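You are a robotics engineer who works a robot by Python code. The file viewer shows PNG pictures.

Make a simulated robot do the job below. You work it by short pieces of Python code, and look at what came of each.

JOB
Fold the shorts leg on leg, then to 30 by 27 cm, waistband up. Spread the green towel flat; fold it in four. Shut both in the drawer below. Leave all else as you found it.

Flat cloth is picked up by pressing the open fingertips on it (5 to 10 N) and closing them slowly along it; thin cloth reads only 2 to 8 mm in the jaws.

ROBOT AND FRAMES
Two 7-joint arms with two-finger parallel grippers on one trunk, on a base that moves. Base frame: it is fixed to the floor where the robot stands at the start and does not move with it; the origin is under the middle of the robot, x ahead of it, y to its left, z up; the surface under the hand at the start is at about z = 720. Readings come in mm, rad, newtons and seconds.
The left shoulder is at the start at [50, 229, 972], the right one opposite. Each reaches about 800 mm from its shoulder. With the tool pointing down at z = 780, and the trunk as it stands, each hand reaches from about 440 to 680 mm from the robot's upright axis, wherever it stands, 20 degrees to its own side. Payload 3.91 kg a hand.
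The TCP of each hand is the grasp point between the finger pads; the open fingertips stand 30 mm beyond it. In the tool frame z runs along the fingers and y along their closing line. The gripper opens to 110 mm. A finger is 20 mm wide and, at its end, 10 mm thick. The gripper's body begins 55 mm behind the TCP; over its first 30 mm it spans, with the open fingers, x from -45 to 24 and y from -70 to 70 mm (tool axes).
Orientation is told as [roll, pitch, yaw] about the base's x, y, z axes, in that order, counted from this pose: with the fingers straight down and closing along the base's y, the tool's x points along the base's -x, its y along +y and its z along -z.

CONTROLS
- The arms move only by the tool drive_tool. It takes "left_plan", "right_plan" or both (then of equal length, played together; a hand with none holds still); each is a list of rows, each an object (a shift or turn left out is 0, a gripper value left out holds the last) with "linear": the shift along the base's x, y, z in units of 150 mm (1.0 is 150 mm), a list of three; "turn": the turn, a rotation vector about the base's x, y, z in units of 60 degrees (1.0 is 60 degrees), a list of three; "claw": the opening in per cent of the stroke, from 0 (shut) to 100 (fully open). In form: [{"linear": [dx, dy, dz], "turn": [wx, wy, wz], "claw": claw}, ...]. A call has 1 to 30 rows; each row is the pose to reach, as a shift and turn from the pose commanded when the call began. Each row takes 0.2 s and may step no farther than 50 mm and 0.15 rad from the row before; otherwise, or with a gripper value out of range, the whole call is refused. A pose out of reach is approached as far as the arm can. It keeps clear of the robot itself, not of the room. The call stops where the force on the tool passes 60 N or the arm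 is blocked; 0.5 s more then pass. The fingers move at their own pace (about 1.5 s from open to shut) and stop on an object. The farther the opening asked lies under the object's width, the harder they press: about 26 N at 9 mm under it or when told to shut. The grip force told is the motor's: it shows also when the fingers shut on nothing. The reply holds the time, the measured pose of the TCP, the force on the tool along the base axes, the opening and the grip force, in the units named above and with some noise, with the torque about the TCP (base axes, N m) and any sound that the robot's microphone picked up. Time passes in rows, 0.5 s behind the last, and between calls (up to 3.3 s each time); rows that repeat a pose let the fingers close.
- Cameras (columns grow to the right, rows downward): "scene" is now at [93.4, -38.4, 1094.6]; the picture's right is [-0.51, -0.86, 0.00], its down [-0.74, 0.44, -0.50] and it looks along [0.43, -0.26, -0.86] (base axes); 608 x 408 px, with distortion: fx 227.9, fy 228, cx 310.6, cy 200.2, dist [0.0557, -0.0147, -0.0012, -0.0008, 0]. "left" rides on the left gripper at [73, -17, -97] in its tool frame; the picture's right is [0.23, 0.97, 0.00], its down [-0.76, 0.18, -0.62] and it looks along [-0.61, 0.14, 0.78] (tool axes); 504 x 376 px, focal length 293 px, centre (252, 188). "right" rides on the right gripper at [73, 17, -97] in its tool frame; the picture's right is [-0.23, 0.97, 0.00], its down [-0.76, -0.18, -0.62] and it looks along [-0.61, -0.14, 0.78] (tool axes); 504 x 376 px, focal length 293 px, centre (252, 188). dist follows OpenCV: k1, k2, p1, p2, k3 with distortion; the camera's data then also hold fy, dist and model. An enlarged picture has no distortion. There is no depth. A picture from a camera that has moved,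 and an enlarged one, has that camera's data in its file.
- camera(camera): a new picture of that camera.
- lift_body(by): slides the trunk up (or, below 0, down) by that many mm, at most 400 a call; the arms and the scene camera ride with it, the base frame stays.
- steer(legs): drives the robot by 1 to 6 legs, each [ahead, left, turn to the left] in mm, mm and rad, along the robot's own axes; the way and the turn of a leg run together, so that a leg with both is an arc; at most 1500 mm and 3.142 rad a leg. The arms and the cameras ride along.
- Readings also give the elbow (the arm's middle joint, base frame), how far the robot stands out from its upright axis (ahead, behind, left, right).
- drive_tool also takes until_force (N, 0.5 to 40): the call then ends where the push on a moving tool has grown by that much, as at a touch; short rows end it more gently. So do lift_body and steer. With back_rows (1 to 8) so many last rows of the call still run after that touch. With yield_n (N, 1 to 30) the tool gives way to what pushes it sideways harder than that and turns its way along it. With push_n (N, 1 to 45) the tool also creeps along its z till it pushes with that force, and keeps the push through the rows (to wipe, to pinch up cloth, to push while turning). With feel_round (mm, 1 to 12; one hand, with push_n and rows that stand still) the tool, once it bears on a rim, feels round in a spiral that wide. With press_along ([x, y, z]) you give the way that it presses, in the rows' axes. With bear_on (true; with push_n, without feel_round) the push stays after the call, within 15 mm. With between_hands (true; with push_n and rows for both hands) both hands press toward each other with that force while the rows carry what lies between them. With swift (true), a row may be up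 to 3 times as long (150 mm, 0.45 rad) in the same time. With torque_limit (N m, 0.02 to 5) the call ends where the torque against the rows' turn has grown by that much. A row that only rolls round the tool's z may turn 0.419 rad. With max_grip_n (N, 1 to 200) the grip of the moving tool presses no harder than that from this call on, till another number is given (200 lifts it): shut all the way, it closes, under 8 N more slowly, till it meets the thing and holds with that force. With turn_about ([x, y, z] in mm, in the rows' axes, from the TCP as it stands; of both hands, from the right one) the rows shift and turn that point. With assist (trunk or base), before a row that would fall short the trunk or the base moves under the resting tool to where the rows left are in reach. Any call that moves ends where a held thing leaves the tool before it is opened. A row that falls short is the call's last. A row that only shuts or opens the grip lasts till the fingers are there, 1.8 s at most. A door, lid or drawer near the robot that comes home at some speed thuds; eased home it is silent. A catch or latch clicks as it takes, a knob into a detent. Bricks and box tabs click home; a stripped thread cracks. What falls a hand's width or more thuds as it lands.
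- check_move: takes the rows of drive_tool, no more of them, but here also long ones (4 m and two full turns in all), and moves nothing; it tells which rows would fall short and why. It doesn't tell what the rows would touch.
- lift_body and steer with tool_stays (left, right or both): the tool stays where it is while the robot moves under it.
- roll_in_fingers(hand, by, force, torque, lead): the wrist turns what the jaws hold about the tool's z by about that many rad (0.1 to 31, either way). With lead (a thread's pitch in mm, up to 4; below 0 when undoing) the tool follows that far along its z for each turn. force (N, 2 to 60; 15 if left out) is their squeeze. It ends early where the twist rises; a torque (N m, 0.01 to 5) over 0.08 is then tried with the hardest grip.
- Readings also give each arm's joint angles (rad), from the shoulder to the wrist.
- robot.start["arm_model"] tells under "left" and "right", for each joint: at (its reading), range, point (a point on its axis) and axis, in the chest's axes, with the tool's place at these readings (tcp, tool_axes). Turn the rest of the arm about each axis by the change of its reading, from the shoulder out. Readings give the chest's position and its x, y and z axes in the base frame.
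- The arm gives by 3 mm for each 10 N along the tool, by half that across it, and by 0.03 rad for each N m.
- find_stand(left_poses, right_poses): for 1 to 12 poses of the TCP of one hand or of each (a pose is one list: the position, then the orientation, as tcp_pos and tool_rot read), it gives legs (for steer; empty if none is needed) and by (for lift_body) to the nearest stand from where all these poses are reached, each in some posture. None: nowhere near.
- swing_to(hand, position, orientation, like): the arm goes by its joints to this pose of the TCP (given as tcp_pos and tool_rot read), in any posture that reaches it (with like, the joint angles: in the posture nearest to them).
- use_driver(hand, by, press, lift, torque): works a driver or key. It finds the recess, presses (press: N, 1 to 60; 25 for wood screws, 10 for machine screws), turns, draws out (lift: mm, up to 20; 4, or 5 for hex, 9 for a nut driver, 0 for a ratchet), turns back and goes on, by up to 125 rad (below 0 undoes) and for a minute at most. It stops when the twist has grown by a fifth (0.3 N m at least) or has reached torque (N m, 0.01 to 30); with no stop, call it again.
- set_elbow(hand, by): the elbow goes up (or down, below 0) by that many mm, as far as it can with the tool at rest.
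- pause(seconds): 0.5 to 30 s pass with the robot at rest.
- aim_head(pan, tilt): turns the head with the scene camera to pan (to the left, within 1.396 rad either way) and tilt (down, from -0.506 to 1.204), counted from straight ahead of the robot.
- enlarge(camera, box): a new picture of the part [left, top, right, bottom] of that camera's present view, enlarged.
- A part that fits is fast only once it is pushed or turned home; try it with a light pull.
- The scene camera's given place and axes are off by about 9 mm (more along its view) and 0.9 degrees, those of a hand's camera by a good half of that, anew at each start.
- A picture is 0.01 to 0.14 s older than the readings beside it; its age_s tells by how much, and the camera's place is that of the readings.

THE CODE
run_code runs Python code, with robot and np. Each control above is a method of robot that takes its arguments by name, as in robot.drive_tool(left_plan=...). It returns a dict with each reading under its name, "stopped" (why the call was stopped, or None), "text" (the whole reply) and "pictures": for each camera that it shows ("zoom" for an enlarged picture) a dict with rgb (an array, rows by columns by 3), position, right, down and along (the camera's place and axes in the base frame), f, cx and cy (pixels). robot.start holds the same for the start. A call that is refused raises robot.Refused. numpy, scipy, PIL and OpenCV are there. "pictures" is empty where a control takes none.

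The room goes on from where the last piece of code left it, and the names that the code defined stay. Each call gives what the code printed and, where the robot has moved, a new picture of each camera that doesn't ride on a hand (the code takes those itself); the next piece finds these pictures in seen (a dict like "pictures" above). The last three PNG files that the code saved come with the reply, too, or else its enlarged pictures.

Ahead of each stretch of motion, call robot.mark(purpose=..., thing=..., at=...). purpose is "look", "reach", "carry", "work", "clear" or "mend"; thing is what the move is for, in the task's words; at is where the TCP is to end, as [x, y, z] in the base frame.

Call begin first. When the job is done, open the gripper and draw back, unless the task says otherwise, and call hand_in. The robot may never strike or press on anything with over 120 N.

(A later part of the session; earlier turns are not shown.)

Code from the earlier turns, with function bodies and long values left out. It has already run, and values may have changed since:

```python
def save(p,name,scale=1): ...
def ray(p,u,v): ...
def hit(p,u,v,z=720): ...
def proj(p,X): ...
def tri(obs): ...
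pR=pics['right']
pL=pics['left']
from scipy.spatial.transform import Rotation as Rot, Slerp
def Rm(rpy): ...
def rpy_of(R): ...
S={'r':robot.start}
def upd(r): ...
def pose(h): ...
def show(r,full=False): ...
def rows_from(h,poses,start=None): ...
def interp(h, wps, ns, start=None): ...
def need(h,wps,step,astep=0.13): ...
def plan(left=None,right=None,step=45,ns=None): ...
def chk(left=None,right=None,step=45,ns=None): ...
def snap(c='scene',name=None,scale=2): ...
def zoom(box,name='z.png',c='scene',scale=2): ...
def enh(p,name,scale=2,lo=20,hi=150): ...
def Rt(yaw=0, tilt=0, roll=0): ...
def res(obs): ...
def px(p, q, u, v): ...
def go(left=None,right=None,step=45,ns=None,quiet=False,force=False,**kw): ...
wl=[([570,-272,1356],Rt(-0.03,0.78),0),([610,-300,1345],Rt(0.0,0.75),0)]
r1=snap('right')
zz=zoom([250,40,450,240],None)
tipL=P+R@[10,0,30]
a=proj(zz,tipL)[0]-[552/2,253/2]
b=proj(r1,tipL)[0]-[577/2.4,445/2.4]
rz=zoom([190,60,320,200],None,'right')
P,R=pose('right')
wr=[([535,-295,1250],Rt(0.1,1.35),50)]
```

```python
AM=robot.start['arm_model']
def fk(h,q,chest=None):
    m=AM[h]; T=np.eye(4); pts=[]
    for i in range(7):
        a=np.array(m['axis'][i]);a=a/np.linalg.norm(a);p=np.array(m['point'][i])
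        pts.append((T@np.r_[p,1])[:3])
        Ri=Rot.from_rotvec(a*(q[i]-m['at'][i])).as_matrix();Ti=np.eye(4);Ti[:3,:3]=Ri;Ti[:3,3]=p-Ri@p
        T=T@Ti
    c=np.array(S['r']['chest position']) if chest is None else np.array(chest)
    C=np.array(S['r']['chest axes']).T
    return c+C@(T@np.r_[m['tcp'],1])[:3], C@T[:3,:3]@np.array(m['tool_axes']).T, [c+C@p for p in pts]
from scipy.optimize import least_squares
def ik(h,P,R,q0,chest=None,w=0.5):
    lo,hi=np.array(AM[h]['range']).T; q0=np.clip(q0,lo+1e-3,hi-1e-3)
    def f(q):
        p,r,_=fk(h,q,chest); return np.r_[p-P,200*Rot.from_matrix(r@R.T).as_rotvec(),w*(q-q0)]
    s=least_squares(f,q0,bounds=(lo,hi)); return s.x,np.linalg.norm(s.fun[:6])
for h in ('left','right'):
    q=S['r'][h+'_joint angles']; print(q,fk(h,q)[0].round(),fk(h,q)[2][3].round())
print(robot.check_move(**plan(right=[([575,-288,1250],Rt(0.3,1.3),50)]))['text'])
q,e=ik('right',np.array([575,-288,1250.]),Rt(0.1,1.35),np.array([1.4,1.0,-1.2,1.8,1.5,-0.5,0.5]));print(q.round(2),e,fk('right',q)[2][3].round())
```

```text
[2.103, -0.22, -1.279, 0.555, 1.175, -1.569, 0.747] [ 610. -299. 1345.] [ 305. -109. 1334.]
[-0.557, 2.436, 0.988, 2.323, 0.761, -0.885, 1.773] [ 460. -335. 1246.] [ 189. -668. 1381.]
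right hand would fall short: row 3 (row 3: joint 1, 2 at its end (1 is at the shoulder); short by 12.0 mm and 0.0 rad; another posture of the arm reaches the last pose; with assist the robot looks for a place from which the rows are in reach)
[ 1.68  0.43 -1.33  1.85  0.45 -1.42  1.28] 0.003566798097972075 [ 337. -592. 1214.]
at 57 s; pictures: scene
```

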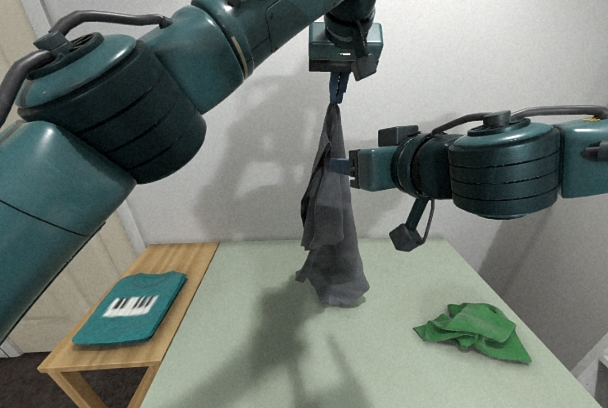

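```python
q0=np.array(S['r']['right_joint angles'])
for Pt,Rr in [([500,-310,1250],Rt(0.15,1.35)),([460,-335,1246],Rt(0.3,1.3))]:
  for seed in ([1.9,0.8,-1.5,2.2,0.6,-1.3,1.4],[1.4,0.8,-1.2,2.2,0.4,-1.3,1.0]):
    q,e=ik('right',np.array(Pt,float),Rr,np.array(seed));print(q.round(2),round(e,2))
    for s in np.linspace(0,1,9):
        p,r,pts=fk('right',q0+(q-q0)*s); print('   ',p.round(),pts[3].round(),pts[5].round())
```

```text
[ 1.91  0.59 -1.51  2.16  0.61 -1.45  1.49] 0.0
    [ 460. -335. 1246.] [ 189. -668. 1381.] [ 288. -397. 1297.]
    [ 481. -485. 1299.] [ 111. -722. 1361.] [ 293. -485. 1325.]
    [ 468. -607. 1308.] [  59. -762. 1307.] [ 284. -563. 1328.]
    [ 459. -672. 1277.] [  47. -785. 1236.] [ 282. -610. 1307.]
    [ 475. -668. 1235.] [  78. -789. 1172.] [ 298. -616. 1280.]
    [ 506. -603. 1213.] [ 139. -774. 1137.] [ 326. -578. 1268.]
    [ 527. -501. 1218.] [ 212. -742. 1144.] [ 345. -506. 1275.]
    [ 522. -394. 1236.] [ 273. -695. 1192.] [ 341. -419. 1289.]
    [ 500. -310. 1250.] [ 301. -637. 1268.] [ 317. -338. 1292.]
[ 1.54  0.51 -1.12  2.16  0.45 -1.62  1.2 ] 0.0
    [ 460. -335. 1246.] [ 189. -668. 1381.] [ 288. -397. 1297.]
    [ 483. -480. 1299.] [ 119. -724. 1357.] [ 294. -482. 1323.]
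    [ 471. -603. 1310.] [  71. -764. 1301.] [ 287. -557. 1325.]
    [ 460. -675. 1279.] [  57. -786. 1228.] [ 285. -606. 1305.]
    [ 471. -686. 1233.] [  81. -788. 1159.] [ 299. -617. 1276.]
    [ 501. -636. 1202.] [ 137. -770. 1111.] [ 326. -588. 1257.]
    [ 527. -541. 1200.] [ 210. -733. 1097.] [ 348. -522. 1260.]
    [ 529. -424. 1223.] [ 280. -680. 1121.] [ 348. -433. 1278.]
    [ 500. -310. 1250.] [ 329. -616. 1177.] [ 317. -338. 1292.]
[ 1.93  0.79 -1.46  2.32  0.75 -1.3   1.4 ] 0.0
    [ 460. -335. 1246.] [ 189. -668. 1381.] [ 288. -397. 1297.]
    [ 476. -470. 1293.] [ 112. -717. 1367.] [ 288. -477. 1323.]
    [ 461. -578. 1306.] [  58. -755. 1321.] [ 275. -547. 1328.]
    [ 448. -638. 1285.] [  39. -780. 1257.] [ 266. -592. 1313.]
    [ 455. -639. 1254.] [  58. -789. 1196.] [ 273. -602. 1292.]
    [ 475. -588. 1235.] [ 108. -784. 1159.] [ 290. -577. 1280.]
    [ 487. -502. 1235.] [ 173. -764. 1158.] [ 304. -524. 1282.]
    [ 480. -409. 1244.] [ 231. -731. 1194.] [ 303. -456. 1293.]
    [ 460. -335. 1246.] [ 265. -687. 1261.] [ 285. -389. 1297.]
[ 1.54  0.69 -1.04  2.32  0.66 -1.51  1.15] 0.0
    [ 460. -335. 1246.] [ 189. -668. 1381.] [ 288. -397. 1297.]
    [ 477. -465. 1292.] [ 120. -719. 1362.] [ 289. -474. 1321.]
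    [ 464. -573. 1304.] [  71. -758. 1314.] [ 278. -540. 1326.]
    [ 451. -638. 1284.] [  52. -782. 1250.] [ 271. -585. 1312.]
    [ 454. -650. 1249.] [  67. -790. 1185.] [ 275. -600. 1290.]
    [ 472. -610. 1223.] [ 113. -781. 1136.] [ 291. -581. 1274.]
    [ 488. -532. 1219.] [ 178. -756. 1117.] [ 306. -533. 1273.]
    [ 486. -433. 1232.] [ 245. -717. 1132.] [ 307. -465. 1285.]
    [ 460. -335. 1246.] [ 298. -665. 1179.] [ 285. -389. 1297.]
at 57 s; pictures: none, as the robot has not moved
```

```python
robot.mark(purpose="mend",thing="right arm posture for the shorts waistband corner",at=[485,-315,1248])
Pt=np.array([485,-315,1248.]);Rr=Rt(0.2,1.35)
q,e=ik('right',Pt,Rr,np.array([1.54,0.6,-1.08,2.2,0.5,-1.55,1.15]));print(q.round(2),e)
try:
    r=upd(robot.swing_to(hand='right',position=Pt.tolist(),orientation=rpy_of(Rr).tolist(),like=q.tolist())); show(r)
    print(r['right_joint angles'])
except robot.Refused as ex: print('refused',ex)
```

```text
[ 1.53  0.56 -1.1   2.23  0.49 -1.59  1.19] 0.00016687290207293855
refused it found no way there; nothing moved
at 57 s; pictures: scene
```

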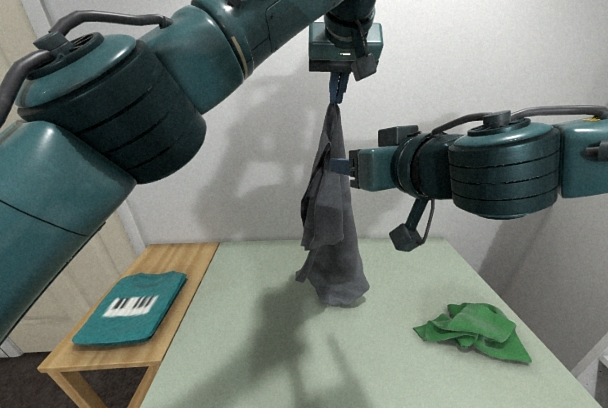

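```python
qm=q0+(q-q0)*0.5; pm,Rmid,pts=fk('right',qm); print(qm.round(2),pm.round(),pts[3].round())
for Pq,Rq,qq in [(pm,Rmid,qm),(Pt,Rr,q)]:
    r=upd(robot.swing_to(hand='right',position=Pq.tolist(),orientation=rpy_of(Rq).tolist(),like=qq.tolist())); show(r)
    print(r['right_joint angles'])
r2=snap('right'); enh(r2,'a.png',2.4,10,170)
zz=zoom([280,80,400,180],None); enh(zz,'b.png',2,15,150)
```

```text
[ 0.49  1.5  -0.06  2.27  0.62 -1.24  1.48] [ 466. -673. 1237.] [  77. -789. 1165.]
t 59.0 stopped: None
  left [ 609.9 -299.6 1345.6] [ 0.    -0.745  0.   ] F [0.3, 0.3, -2.5] open 2.1 g 25.8 elb [ 304. -108. 1334.]
  right [ 466.4 -673.5 1236.8] [ 1.06  -1.128 -1.449] F [0.5, 1.0, 1.1] open 66.0 g 0.0 elb [  28. -724. 1368.]
  base [-1.6, -254.5, -0.006] chest [0.1, -250.3, 1177.7]
[0.208, 2.244, -0.173, 2.276, 0.531, -0.789, 2.246]
t 63.6 stopped: None
  left [ 609.8 -299.7 1345.6] [ 0.    -0.745 -0.002] F [0.3, 0.4, -2.5] open 2.1 g 26.0 elb [ 304. -108. 1334.]
  right [ 485.4 -314.5 1248.3] [ 0.014 -1.352  0.182] F [0.2, 1.9, 0.7] open 66.0 g 0.1 elb [ 293. -650. 1266.]
  base [-1.6, -254.5, -0.006] chest [-0.1, -250.6, 1177.9]
[1.911, 0.644, -1.496, 2.224, 0.616, -1.417, 1.485]
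at 64 s; pictures: scene, a.png, b.png
```

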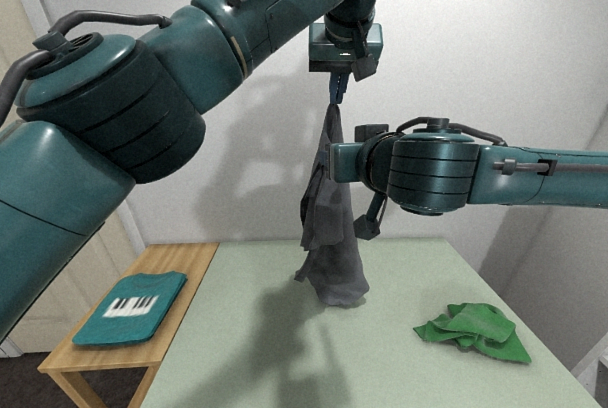

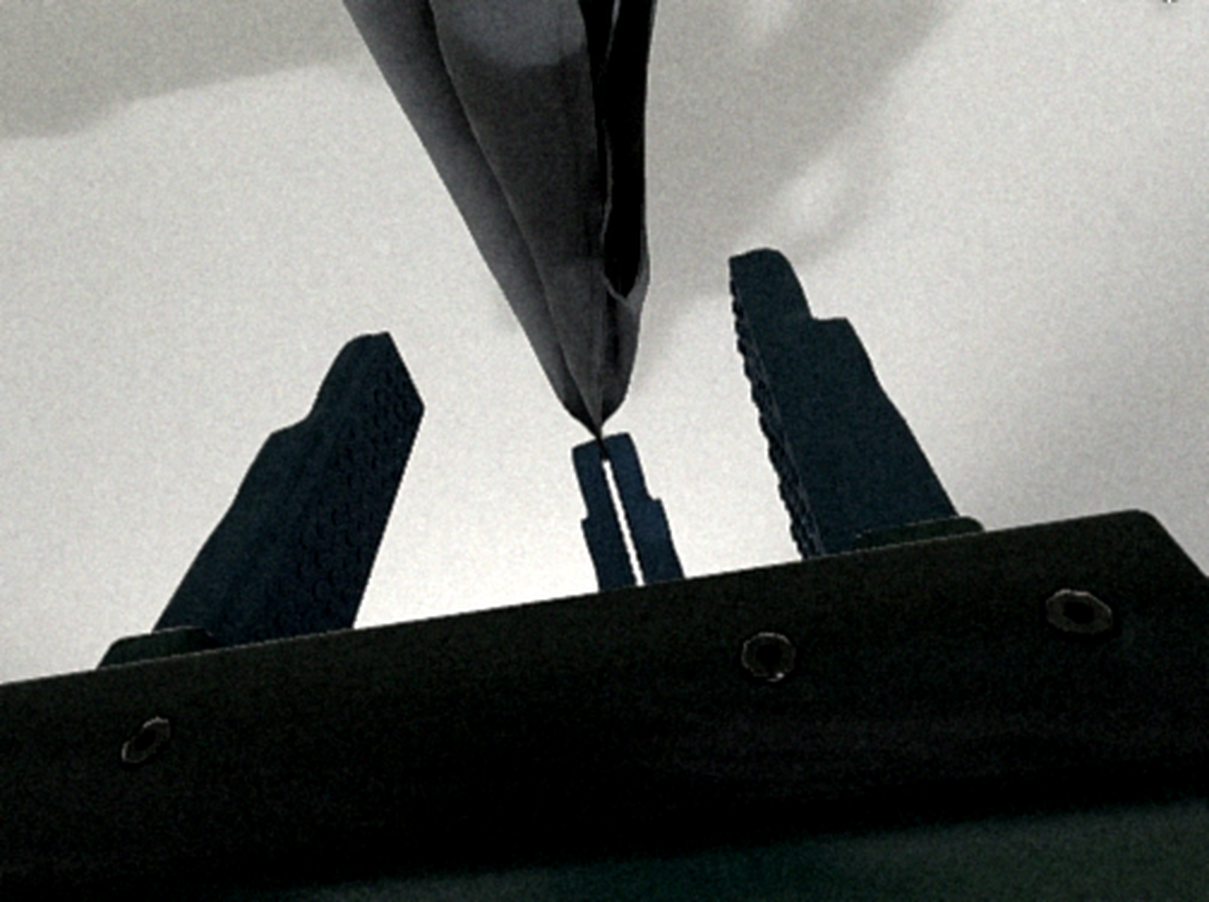

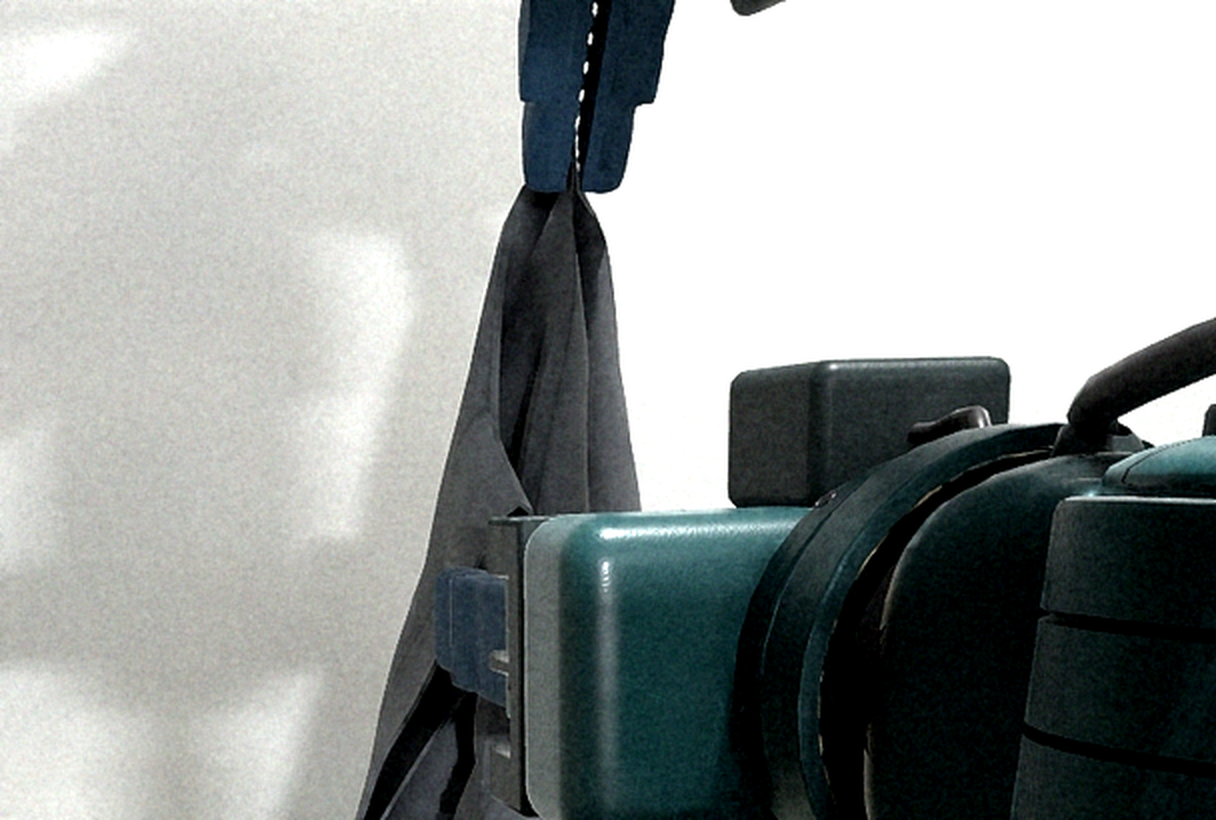

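```python
def atx(p,u,v,x):
    d=ray(p,u,v);o=np.array(p['position']);return o+d*(x-o[0])/d[0]
print('box top',atx(zz,830/2,360/2,400).round(), 'left cam bottom',atx(zz,745/2,14/2,485).round(),'tip',atx(zz,575/2,190/2,623).round())
def corr(p,c):
    q=dict(p); B=np.array([p['right'],p['down'],p['along']]).T
    base=c.get('base')
    if base is not None: B0=base
    else: B0=B
    q['position']=np.array(p['position'])+B0@c['t']; Rc=Rot.from_rotvec(B0@c['r']).as_matrix()
    for k in ('right','down','along'): q[k]=Rc@np.array(p[k])
    return q
def fitcam(data,st=6,sr=0.01,spx=1.0):
    def f(x):
        c=dict(t=x[:3],r=x[3:]); return np.r_[np.concatenate([(proj(corr(p,c),X)[0]-[u,v])*w/spx for p,u,v,X,w in data]),x[:3]/st,x[3:]/sr]
    s=least_squares(f,np.zeros(6)); print(s.x.round(4),s.fun[:-6].round(1)); return dict(t=s.x[:3],r=s.x[3:])
P,R=pose('right'); PL,RL=pose('left'); tipL=PL+RL@[10,0,30]
P0=np.array(robot.start['right_tcp_pos']);R00=Rm(robot.start['right_tool_rot'])
data=[(r2,387/2.4,333/2.4,P+R@[10,-33,30],1),(r2,424/2.4,408/2.4,P+R@[-10,-33,30],1),(r2,729/2.4,258/2.4,P+R@[10,33,30],1),
(pR,240/2,296/2,P0+R00@[10,-55,30],1),(pR,274/2,355/2,P0+R00@[-10,-55,30],1),(pR,709/2,195/2,P0+R00@[10,55,30],1),(pR,709/2,268/2,P0+R00@[-10,55,30],1)]
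CR=fitcam(data)
P0=np.array(robot.start['left_tcp_pos']);R00=Rm(robot.start['left_tool_rot'])
data=[(pL,256/2,190/2,P0+R00@[10,-55,30],1),(pL,257/2,268/2,P0+R00@[-10,-55,30],1),(pL,750/2,297/2,P0+R00@[10,55,30],1),(pL,712/2,358/2,P0+R00@[-10,55,30],1)]
CL=fitcam(data)
r2c=corr(r2,CR); print(proj(r2c,tipL)*2.4,'seen 601,437')
print([atx(r2c,626/2.4,299/2.4,x).round(1) for x in (567,577,587)])
print(res([(corr(r1,CR),617/2.4,310/2.4),(r2c,626/2.4,299/2.4)]))
```

```text
box top [ 400. -314. 1302.] left cam bottom [ 485. -314. 1341.] tip [ 623. -302. 1300.]
[ 7.1070e+00  4.7100e-02  7.3456e+00 -9.8000e-03  1.7000e-03 -2.7000e-03] [ 1.3 -0.7  2.2  1.8 -0.1  0.1 -2.  -1.9  0.4  1.1 -1.  -2.1 -0.5  2.1]
[-6.64300e-01 -9.42600e-01  1.22119e+01 -6.10000e-03 -1.50000e-03
 -4.20000e-03] [-0.1 -1.6  0.8  1.9 -0.2 -1.5 -0.5  1.5]
[[612.4498963  443.95150344]] seen 601,437
[array([ 567. , -289.4, 1249.9]), array([ 577. , -288.2, 1252.4]), array([ 587. , -287. , 1254.9])]
(array([ 592.4, -286.3, 1256.6]), [array([-0.2, -0.3]), array([0.2, 0.3])])
at 64 s; pictures: none, as the robot has not moved
```

```python
robot.mark(purpose="reach",thing="shorts waistband corner",at=[572,-287,1252])
go(right=[([535,-291,1256],Rt(0.05,1.35),45),([572,-287,1252],Rt(0.0,1.35),40)],ns=[3,3])
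r3=snap('right'); enh(r3,'a.png',2.4,10,170)
l4=snap('left'); enh(l4,'b.png',2.4,10,170)
r3c=corr(r3,CR)
print([proj(r3c,[x,-288+(x-577)*.12,1252.4+(x-577)*.25])*2.4 for x in (567,577,587,597)])
```

```text
t 65.2 stopped: None
  left [ 609.8 -299.5 1345.7] [ 0.    -0.745  0.   ] F [0.1, 0.3, -2.5] open 2.1 g 26.1 elb [ 304. -108. 1334.]
  right [ 571.9 -287.7 1251.2] [-0.028 -1.348  0.032] F [0.0, 1.6, 0.7] open 44.1 g 0.0 elb [ 326. -582. 1273.]
  base [-1.6, -254.5, -0.006] chest [-0.1, -250.5, 1177.8]
  > right joints allow a turn about the tool's z of: [2.618, -5.236]
[array([[546.43933517, 441.77715225]]), array([[563.95138745, 428.09259743]]), array([[578.8114365 , 416.48041443]]), array([[591.57950205, 406.50298345]])]
at 66 s; pictures: scene, a.png, b.png
```

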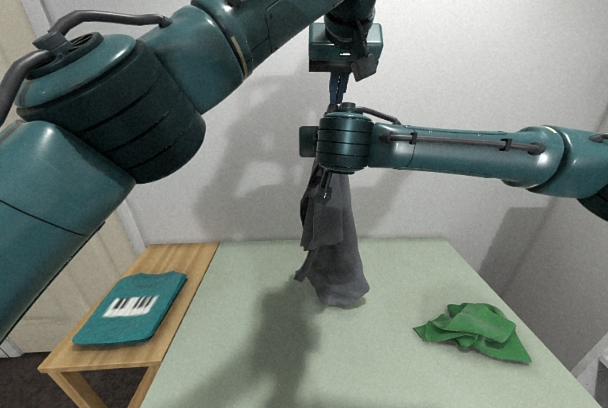

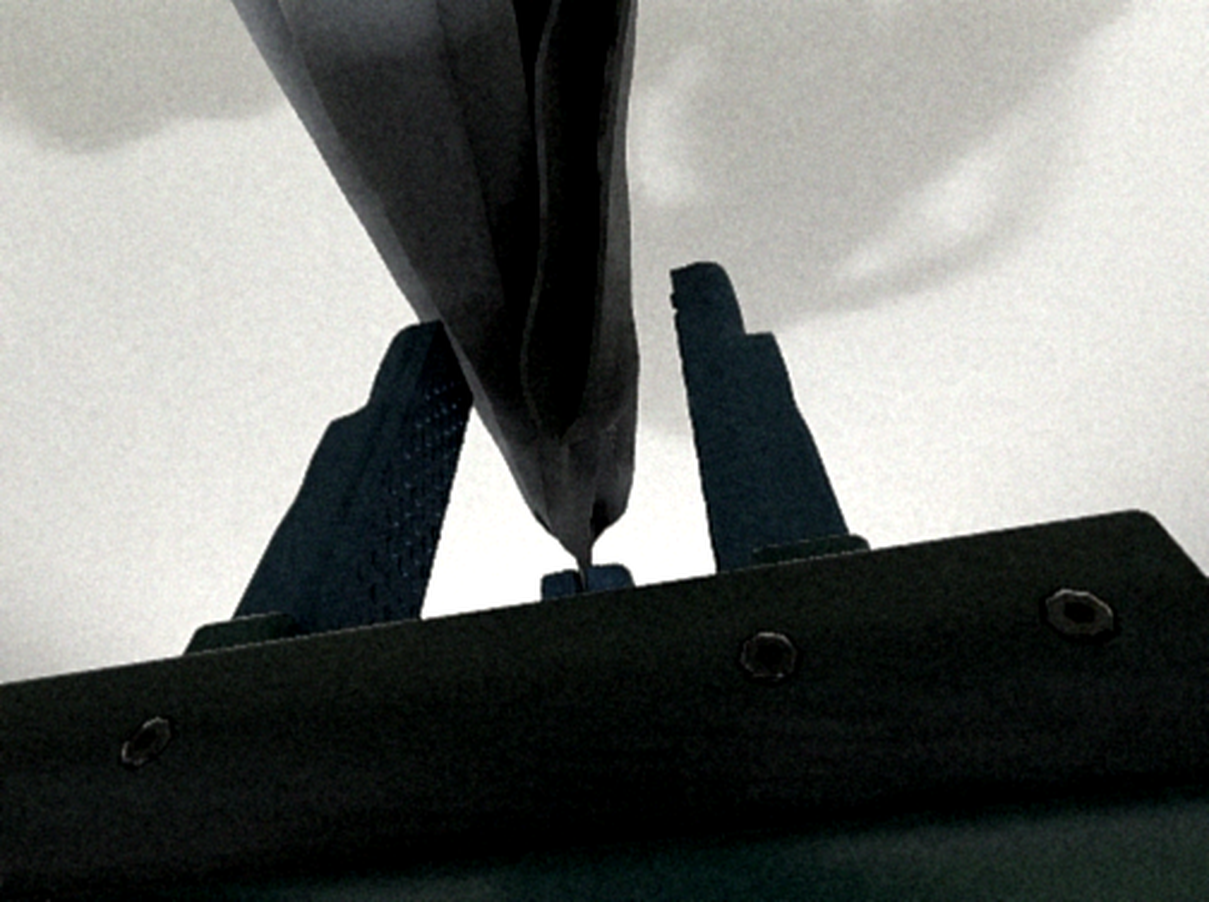

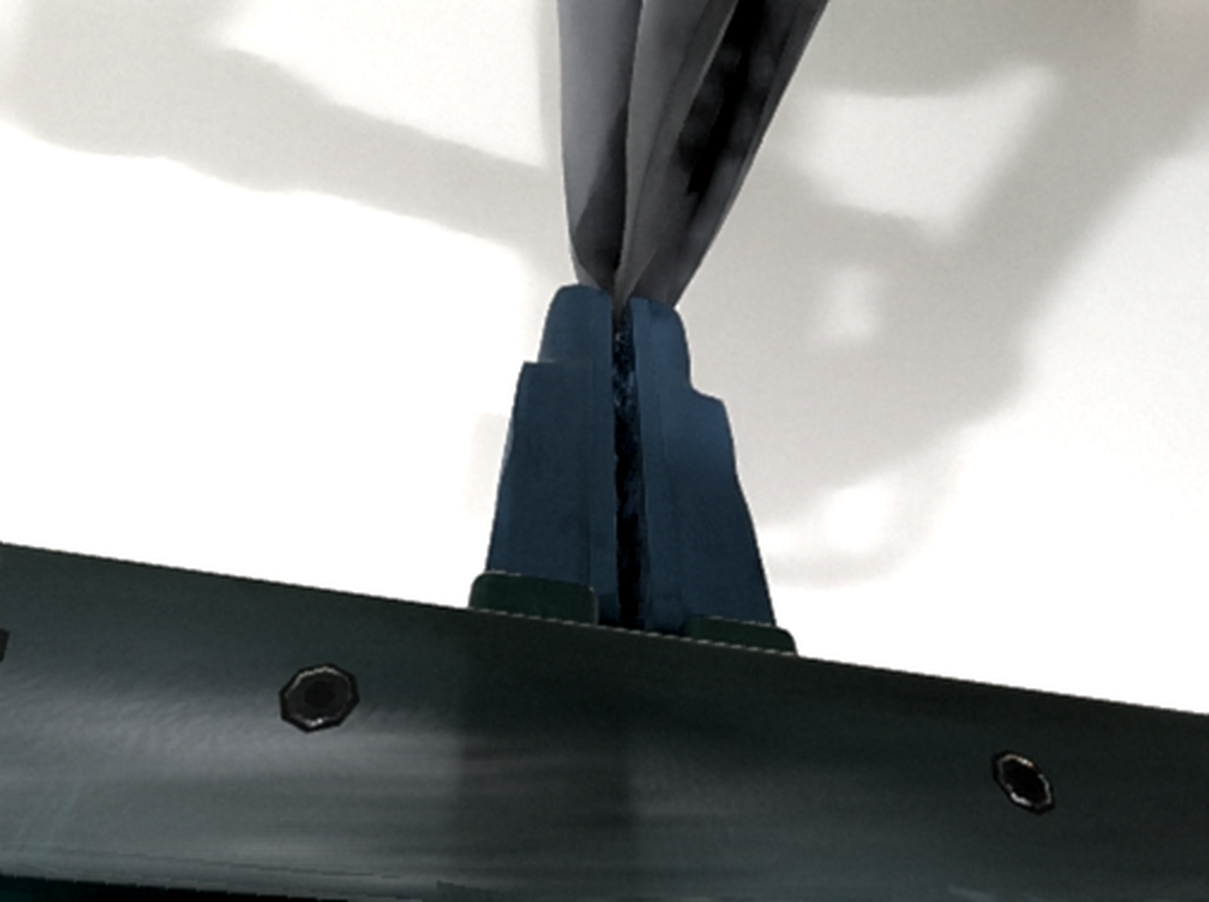

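```python
rz=zoom([150,90,330,245],None,'right'); enh(rz,'a.png',2.4,3,80)
```

```text
at 66 s; pictures: a.png
```

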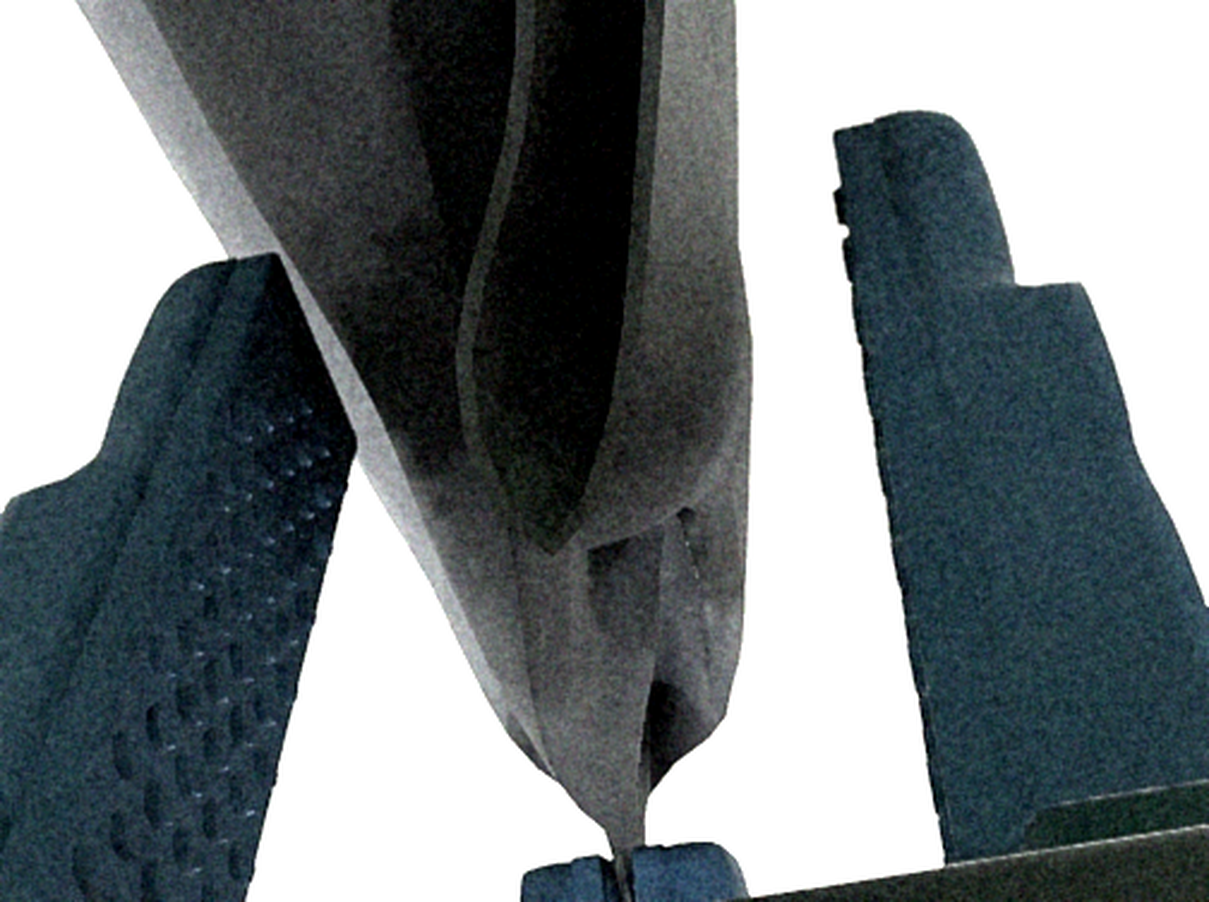

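```python
go(right=[(None,None,0)],ns=[1])
r3=snap('right'); enh(r3,'a.png',2.4,3,120)
```

```text
t 66.5 stopped: None
  left [ 609.8 -299.5 1345.5] [ 0.    -0.745 -0.002] F [0.0, 0.5, -2.9] open 2.1 g 26.2 elb [ 304. -108. 1334.]
  right [ 572.2 -288.  1251.1] [-0.028 -1.348  0.032] F [0.1, 1.5, 1.2] open 4.5 g 25.9 elb [ 326. -582. 1273.]
  base [-1.6, -254.5, -0.006] chest [-0.1, -250.5, 1177.8]
  > right joints allow a turn about the tool's z of: [2.618, -5.236]
at 67 s; pictures: scene, a.png
```

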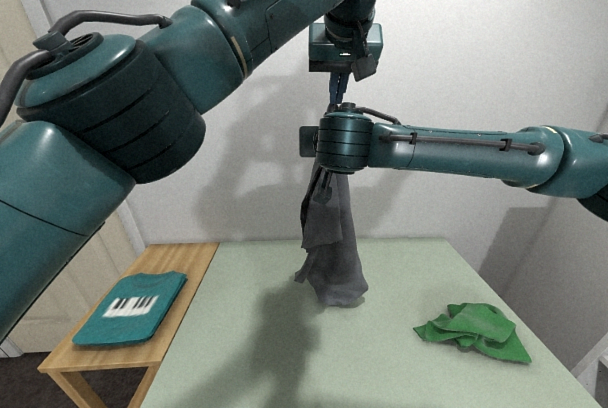

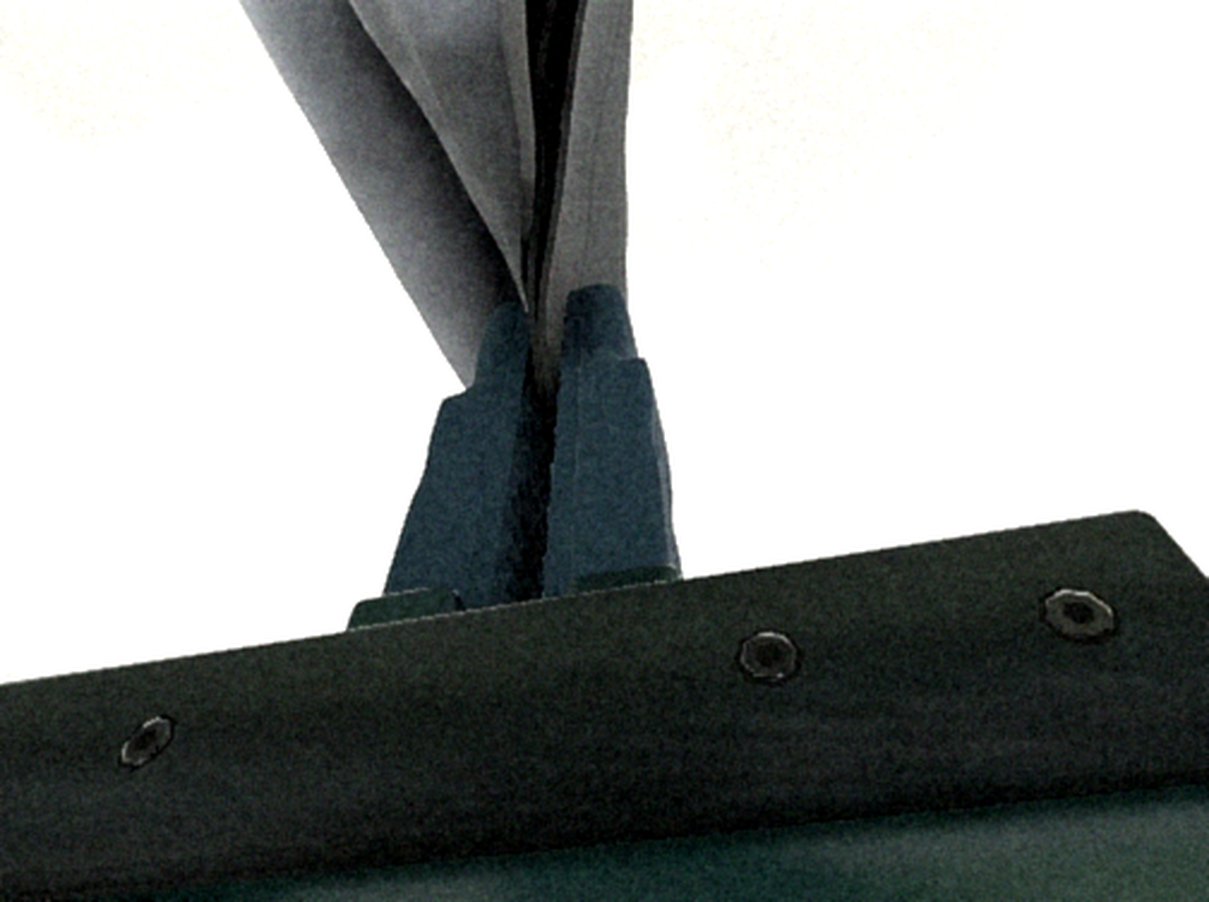

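```python
rz=zoom([160,40,300,180],None,'right'); enh(rz,'a.png',2.4,3,120)
lz=zoom([190,0,350,130],None,'left'); enh(lz,'b.png',2.4,3,120)
```

```text
at 69 s; pictures: a.png, b.png
```

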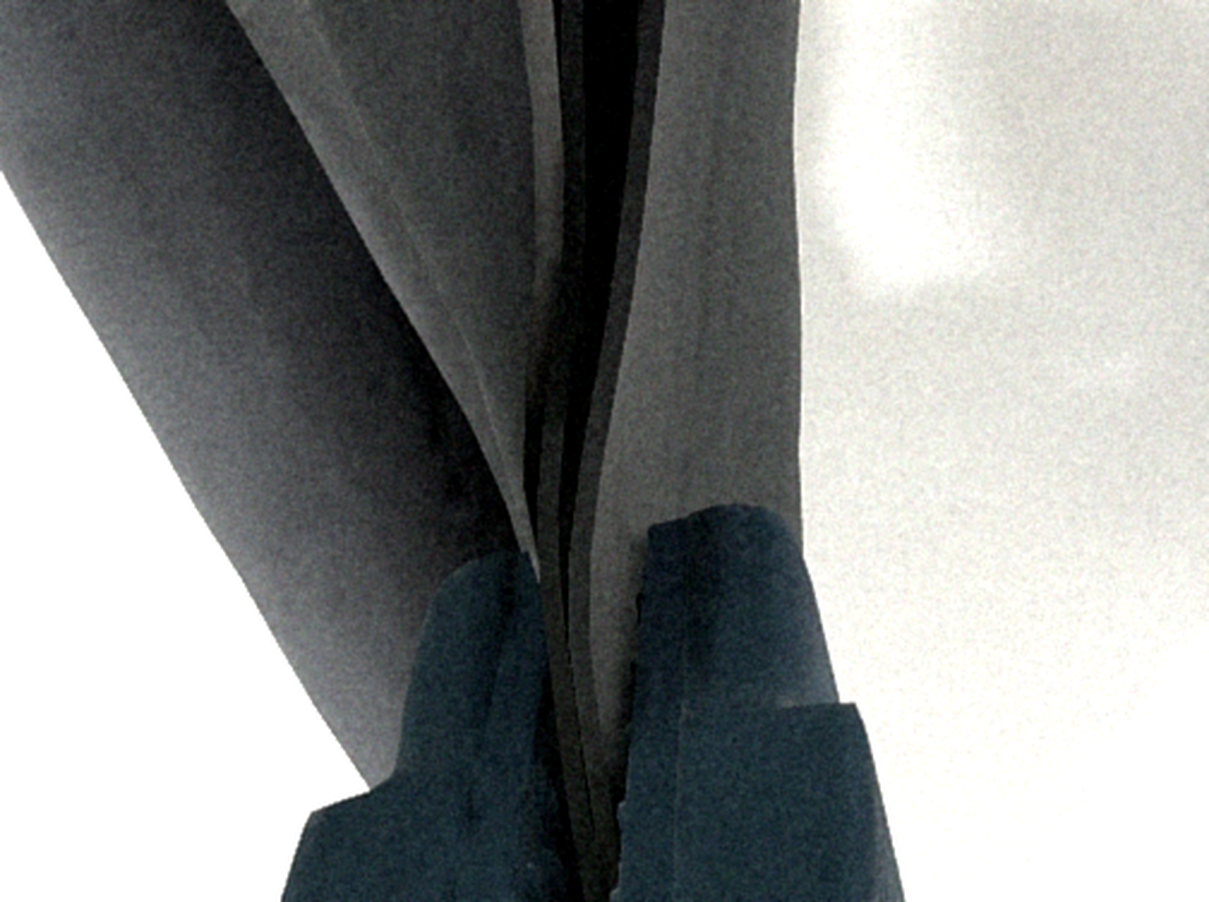

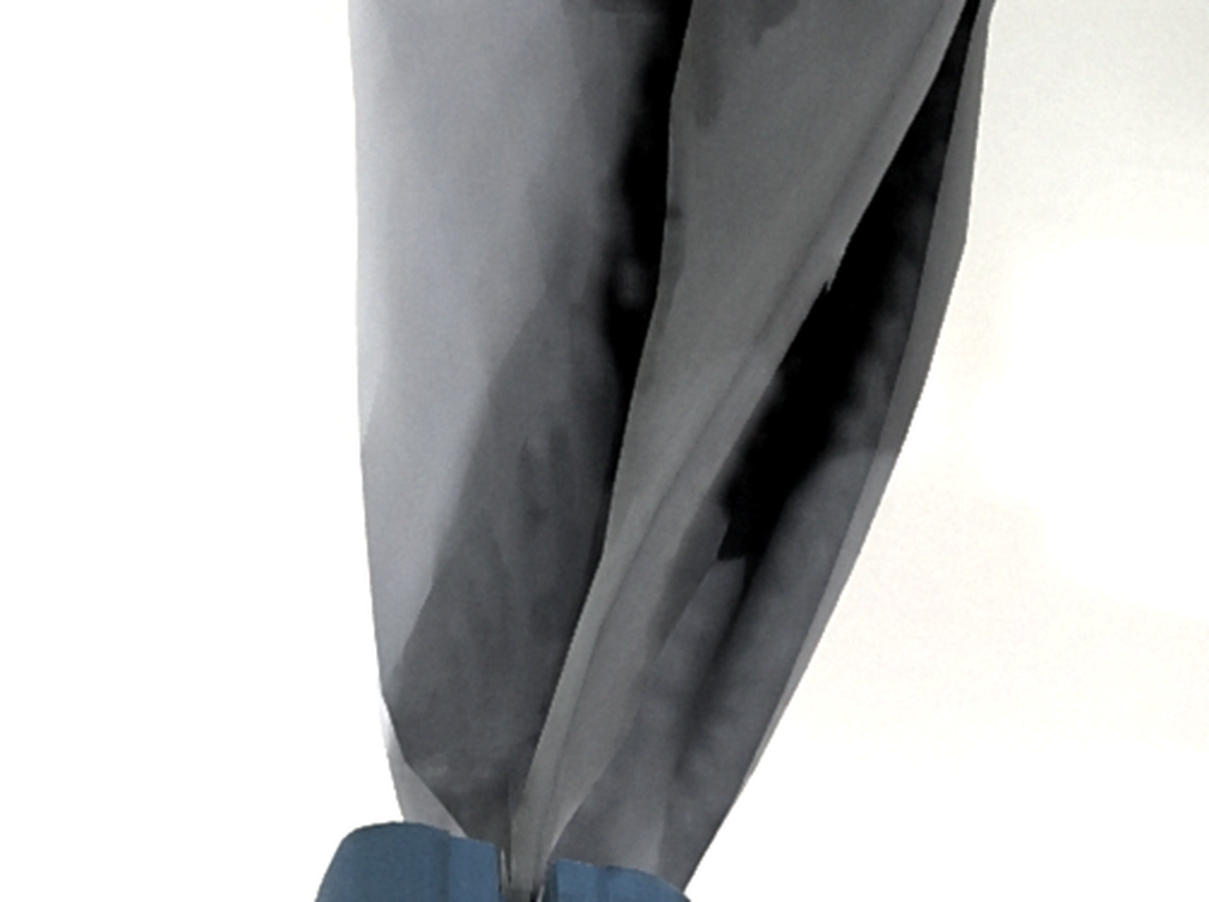

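```python
robot.mark(purpose="mend",thing="shorts waistband corner",at=[562,-285,1257])
P,R=pose('right')
go(right=[(None,None,30),(P+[-10,3,5],None,30),(P+[-11,3,6],None,30)],ns=[1,1,2])
r3=snap('right'); enh(r3,'b.png',2.4,3,120)
go(right=[(None,None,0)],ns=[1])
rz=zoom([160,40,300,180],None,'right'); enh(rz,'a.png',2.4,3,120)
```

```text
t 71.2 stopped: None
  left [ 609.8 -299.6 1345.7] [ 0.    -0.745  0.   ] F [0.3, 0.3, -2.3] open 2.1 g 25.7 elb [ 304. -108. 1334.]
  right [ 560.4 -284.3 1257.8] [-0.028 -1.348  0.032] F [0.4, 1.6, 0.8] open 32.7 g 0.1 elb [ 325. -581. 1277.]
  base [-1.6, -254.5, -0.006] chest [-0.1, -250.6, 1177.8]
  > right joints allow a turn about the tool's z of: [2.618, -5.236]
t 72.9 stopped: None
  left [ 609.8 -299.5 1345.6] [ 0.    -0.745 -0.002] F [0.1, 0.5, -2.7] open 2.1 g 25.3 elb [ 304. -108. 1334.]
  right [ 560.9 -284.6 1257.5] [-0.026 -1.347  0.03 ] F [0.6, 1.1, 1.2] open 3.6 g 26.2 elb [ 325. -581. 1277.]
  base [-1.6, -254.5, -0.006] chest [-0.1, -250.5, 1177.8]
  > right joints allow a turn about the tool's z of: [2.618, -5.236]
at 73 s; pictures: scene, b.png, a.png
```

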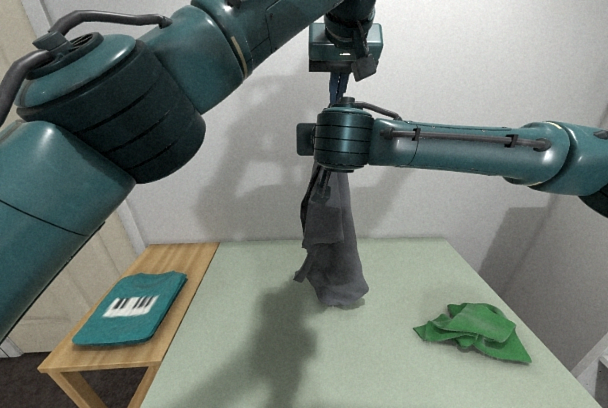

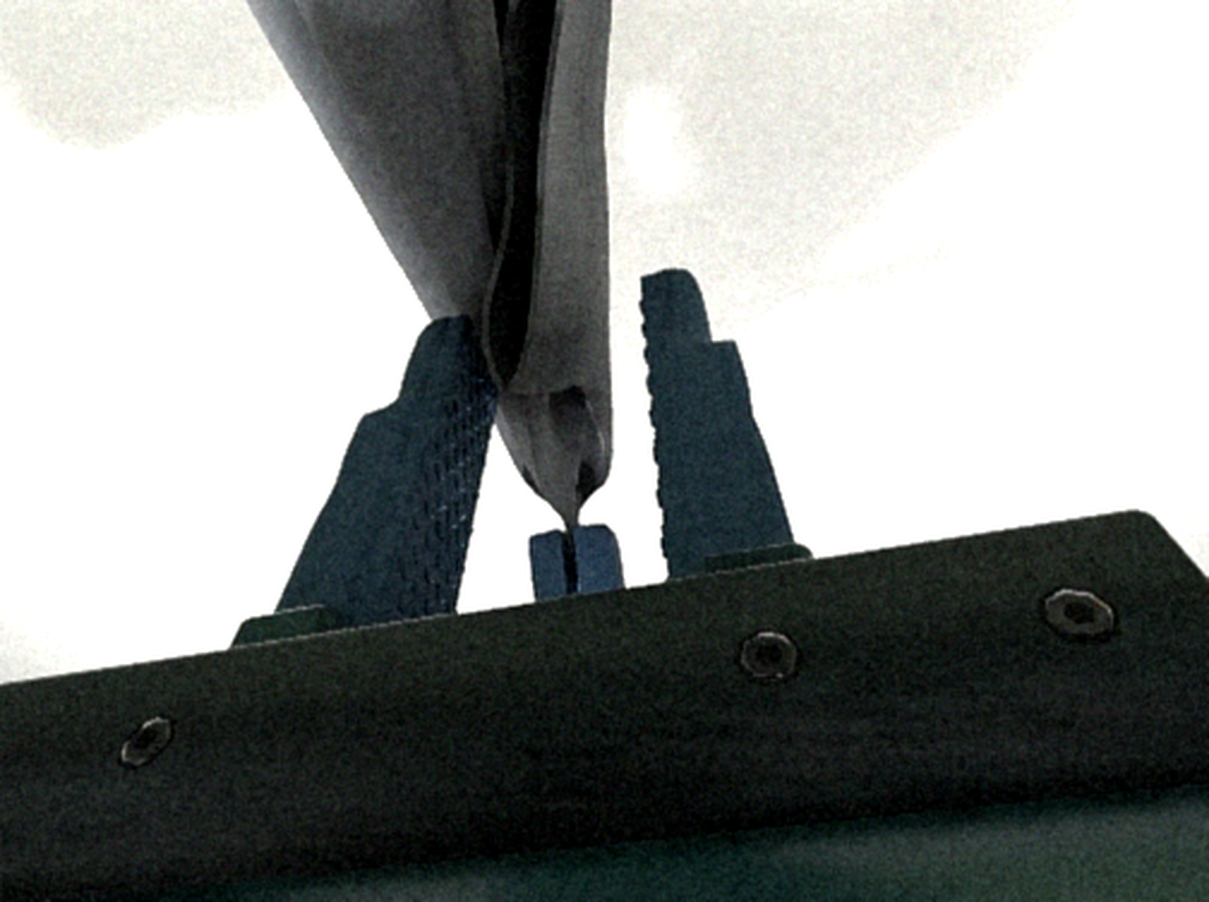

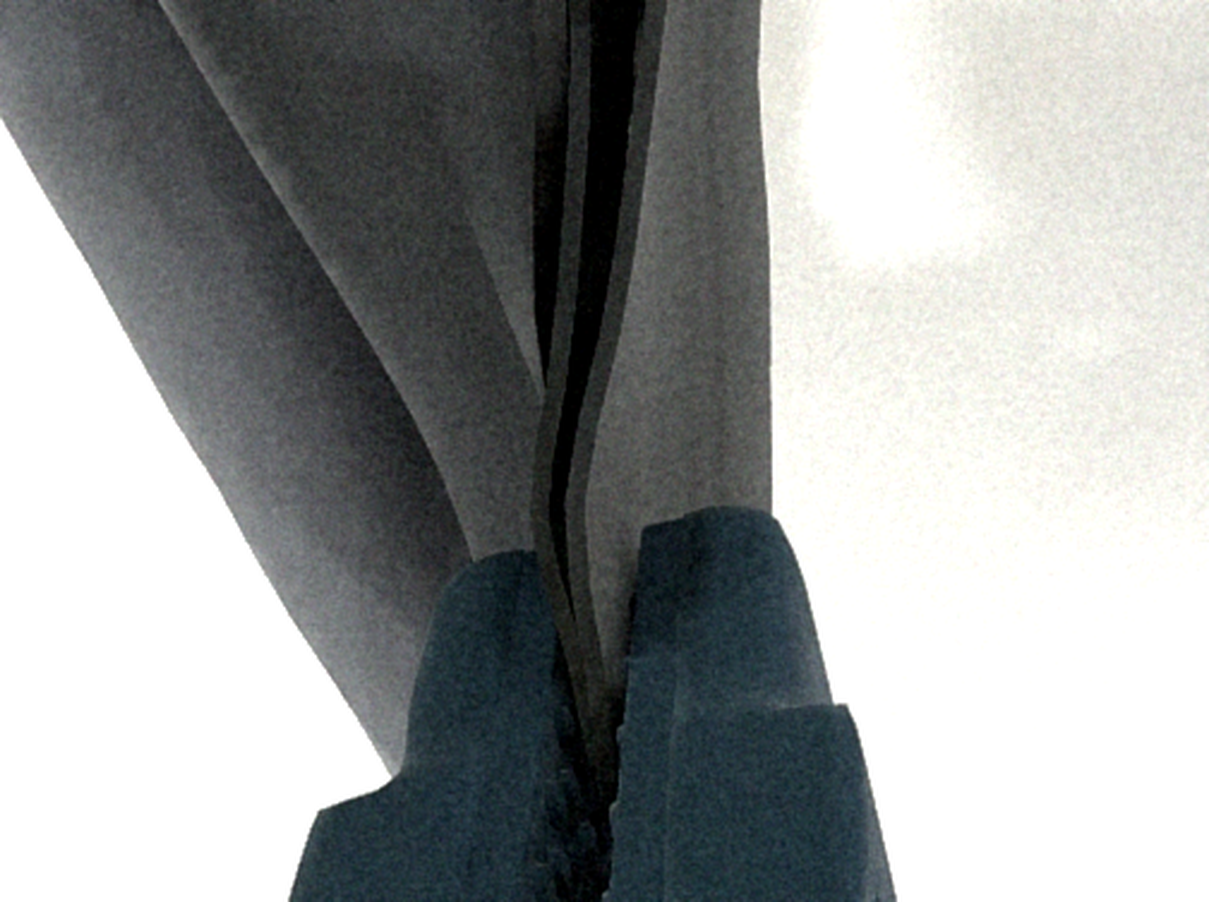

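```python
robot.mark(purpose="reach",thing="shorts other waistband corner",at=[520,-120,960])
wl=[(None,None,30),([600,-170,1350],Rt(-0.3,0.8),45),([540,-70,1200],Rt(-0.9,0.9),60),([520,-110,980],Rt(-1.45,1.0),60)]
wr=[(None,None,0),([555,-330,1260],Rt(-0.1,1.2),0),([535,-390,1265],Rt(-0.7,0.4),0),([520,-400,1265],Rt(-1.5,-0.3),0)]
go(left=wl,right=wr,ns=[1,4,8,9])
r=upd(robot.pause(seconds=1.0))
pE=snap('scene'); l5=snap('left'); enh(l5,'a.png',2.4,10,170)
zz=zoom([220,100,480,360],None); enh(zz,'b.png',2,15,150)
```

```text
t 78.7 stopped: None
  left [ 519.9 -110.4  980.1] [-0.009 -1.002 -1.444] F [0.0, 0.3, 0.1] open 66.3 g 0.0 elb [ 239.  195. 1060.]
  right [ 520.  -399.5 1264.8] [-0.004  0.297 -1.508] F [0.0, 0.7, -2.9] open 3.6 g 25.9 elb [ 297. -604. 1319.]
  base [-1.6, -254.5, -0.006] chest [-0.1, -250.4, 1178.6]
  > left joints allow a turn about the tool's z of: [1.92, -4.538]
  > right joints allow a turn about the tool's z of: [0.873, -5.236]
at 80 s; pictures: scene, a.png, b.png
```

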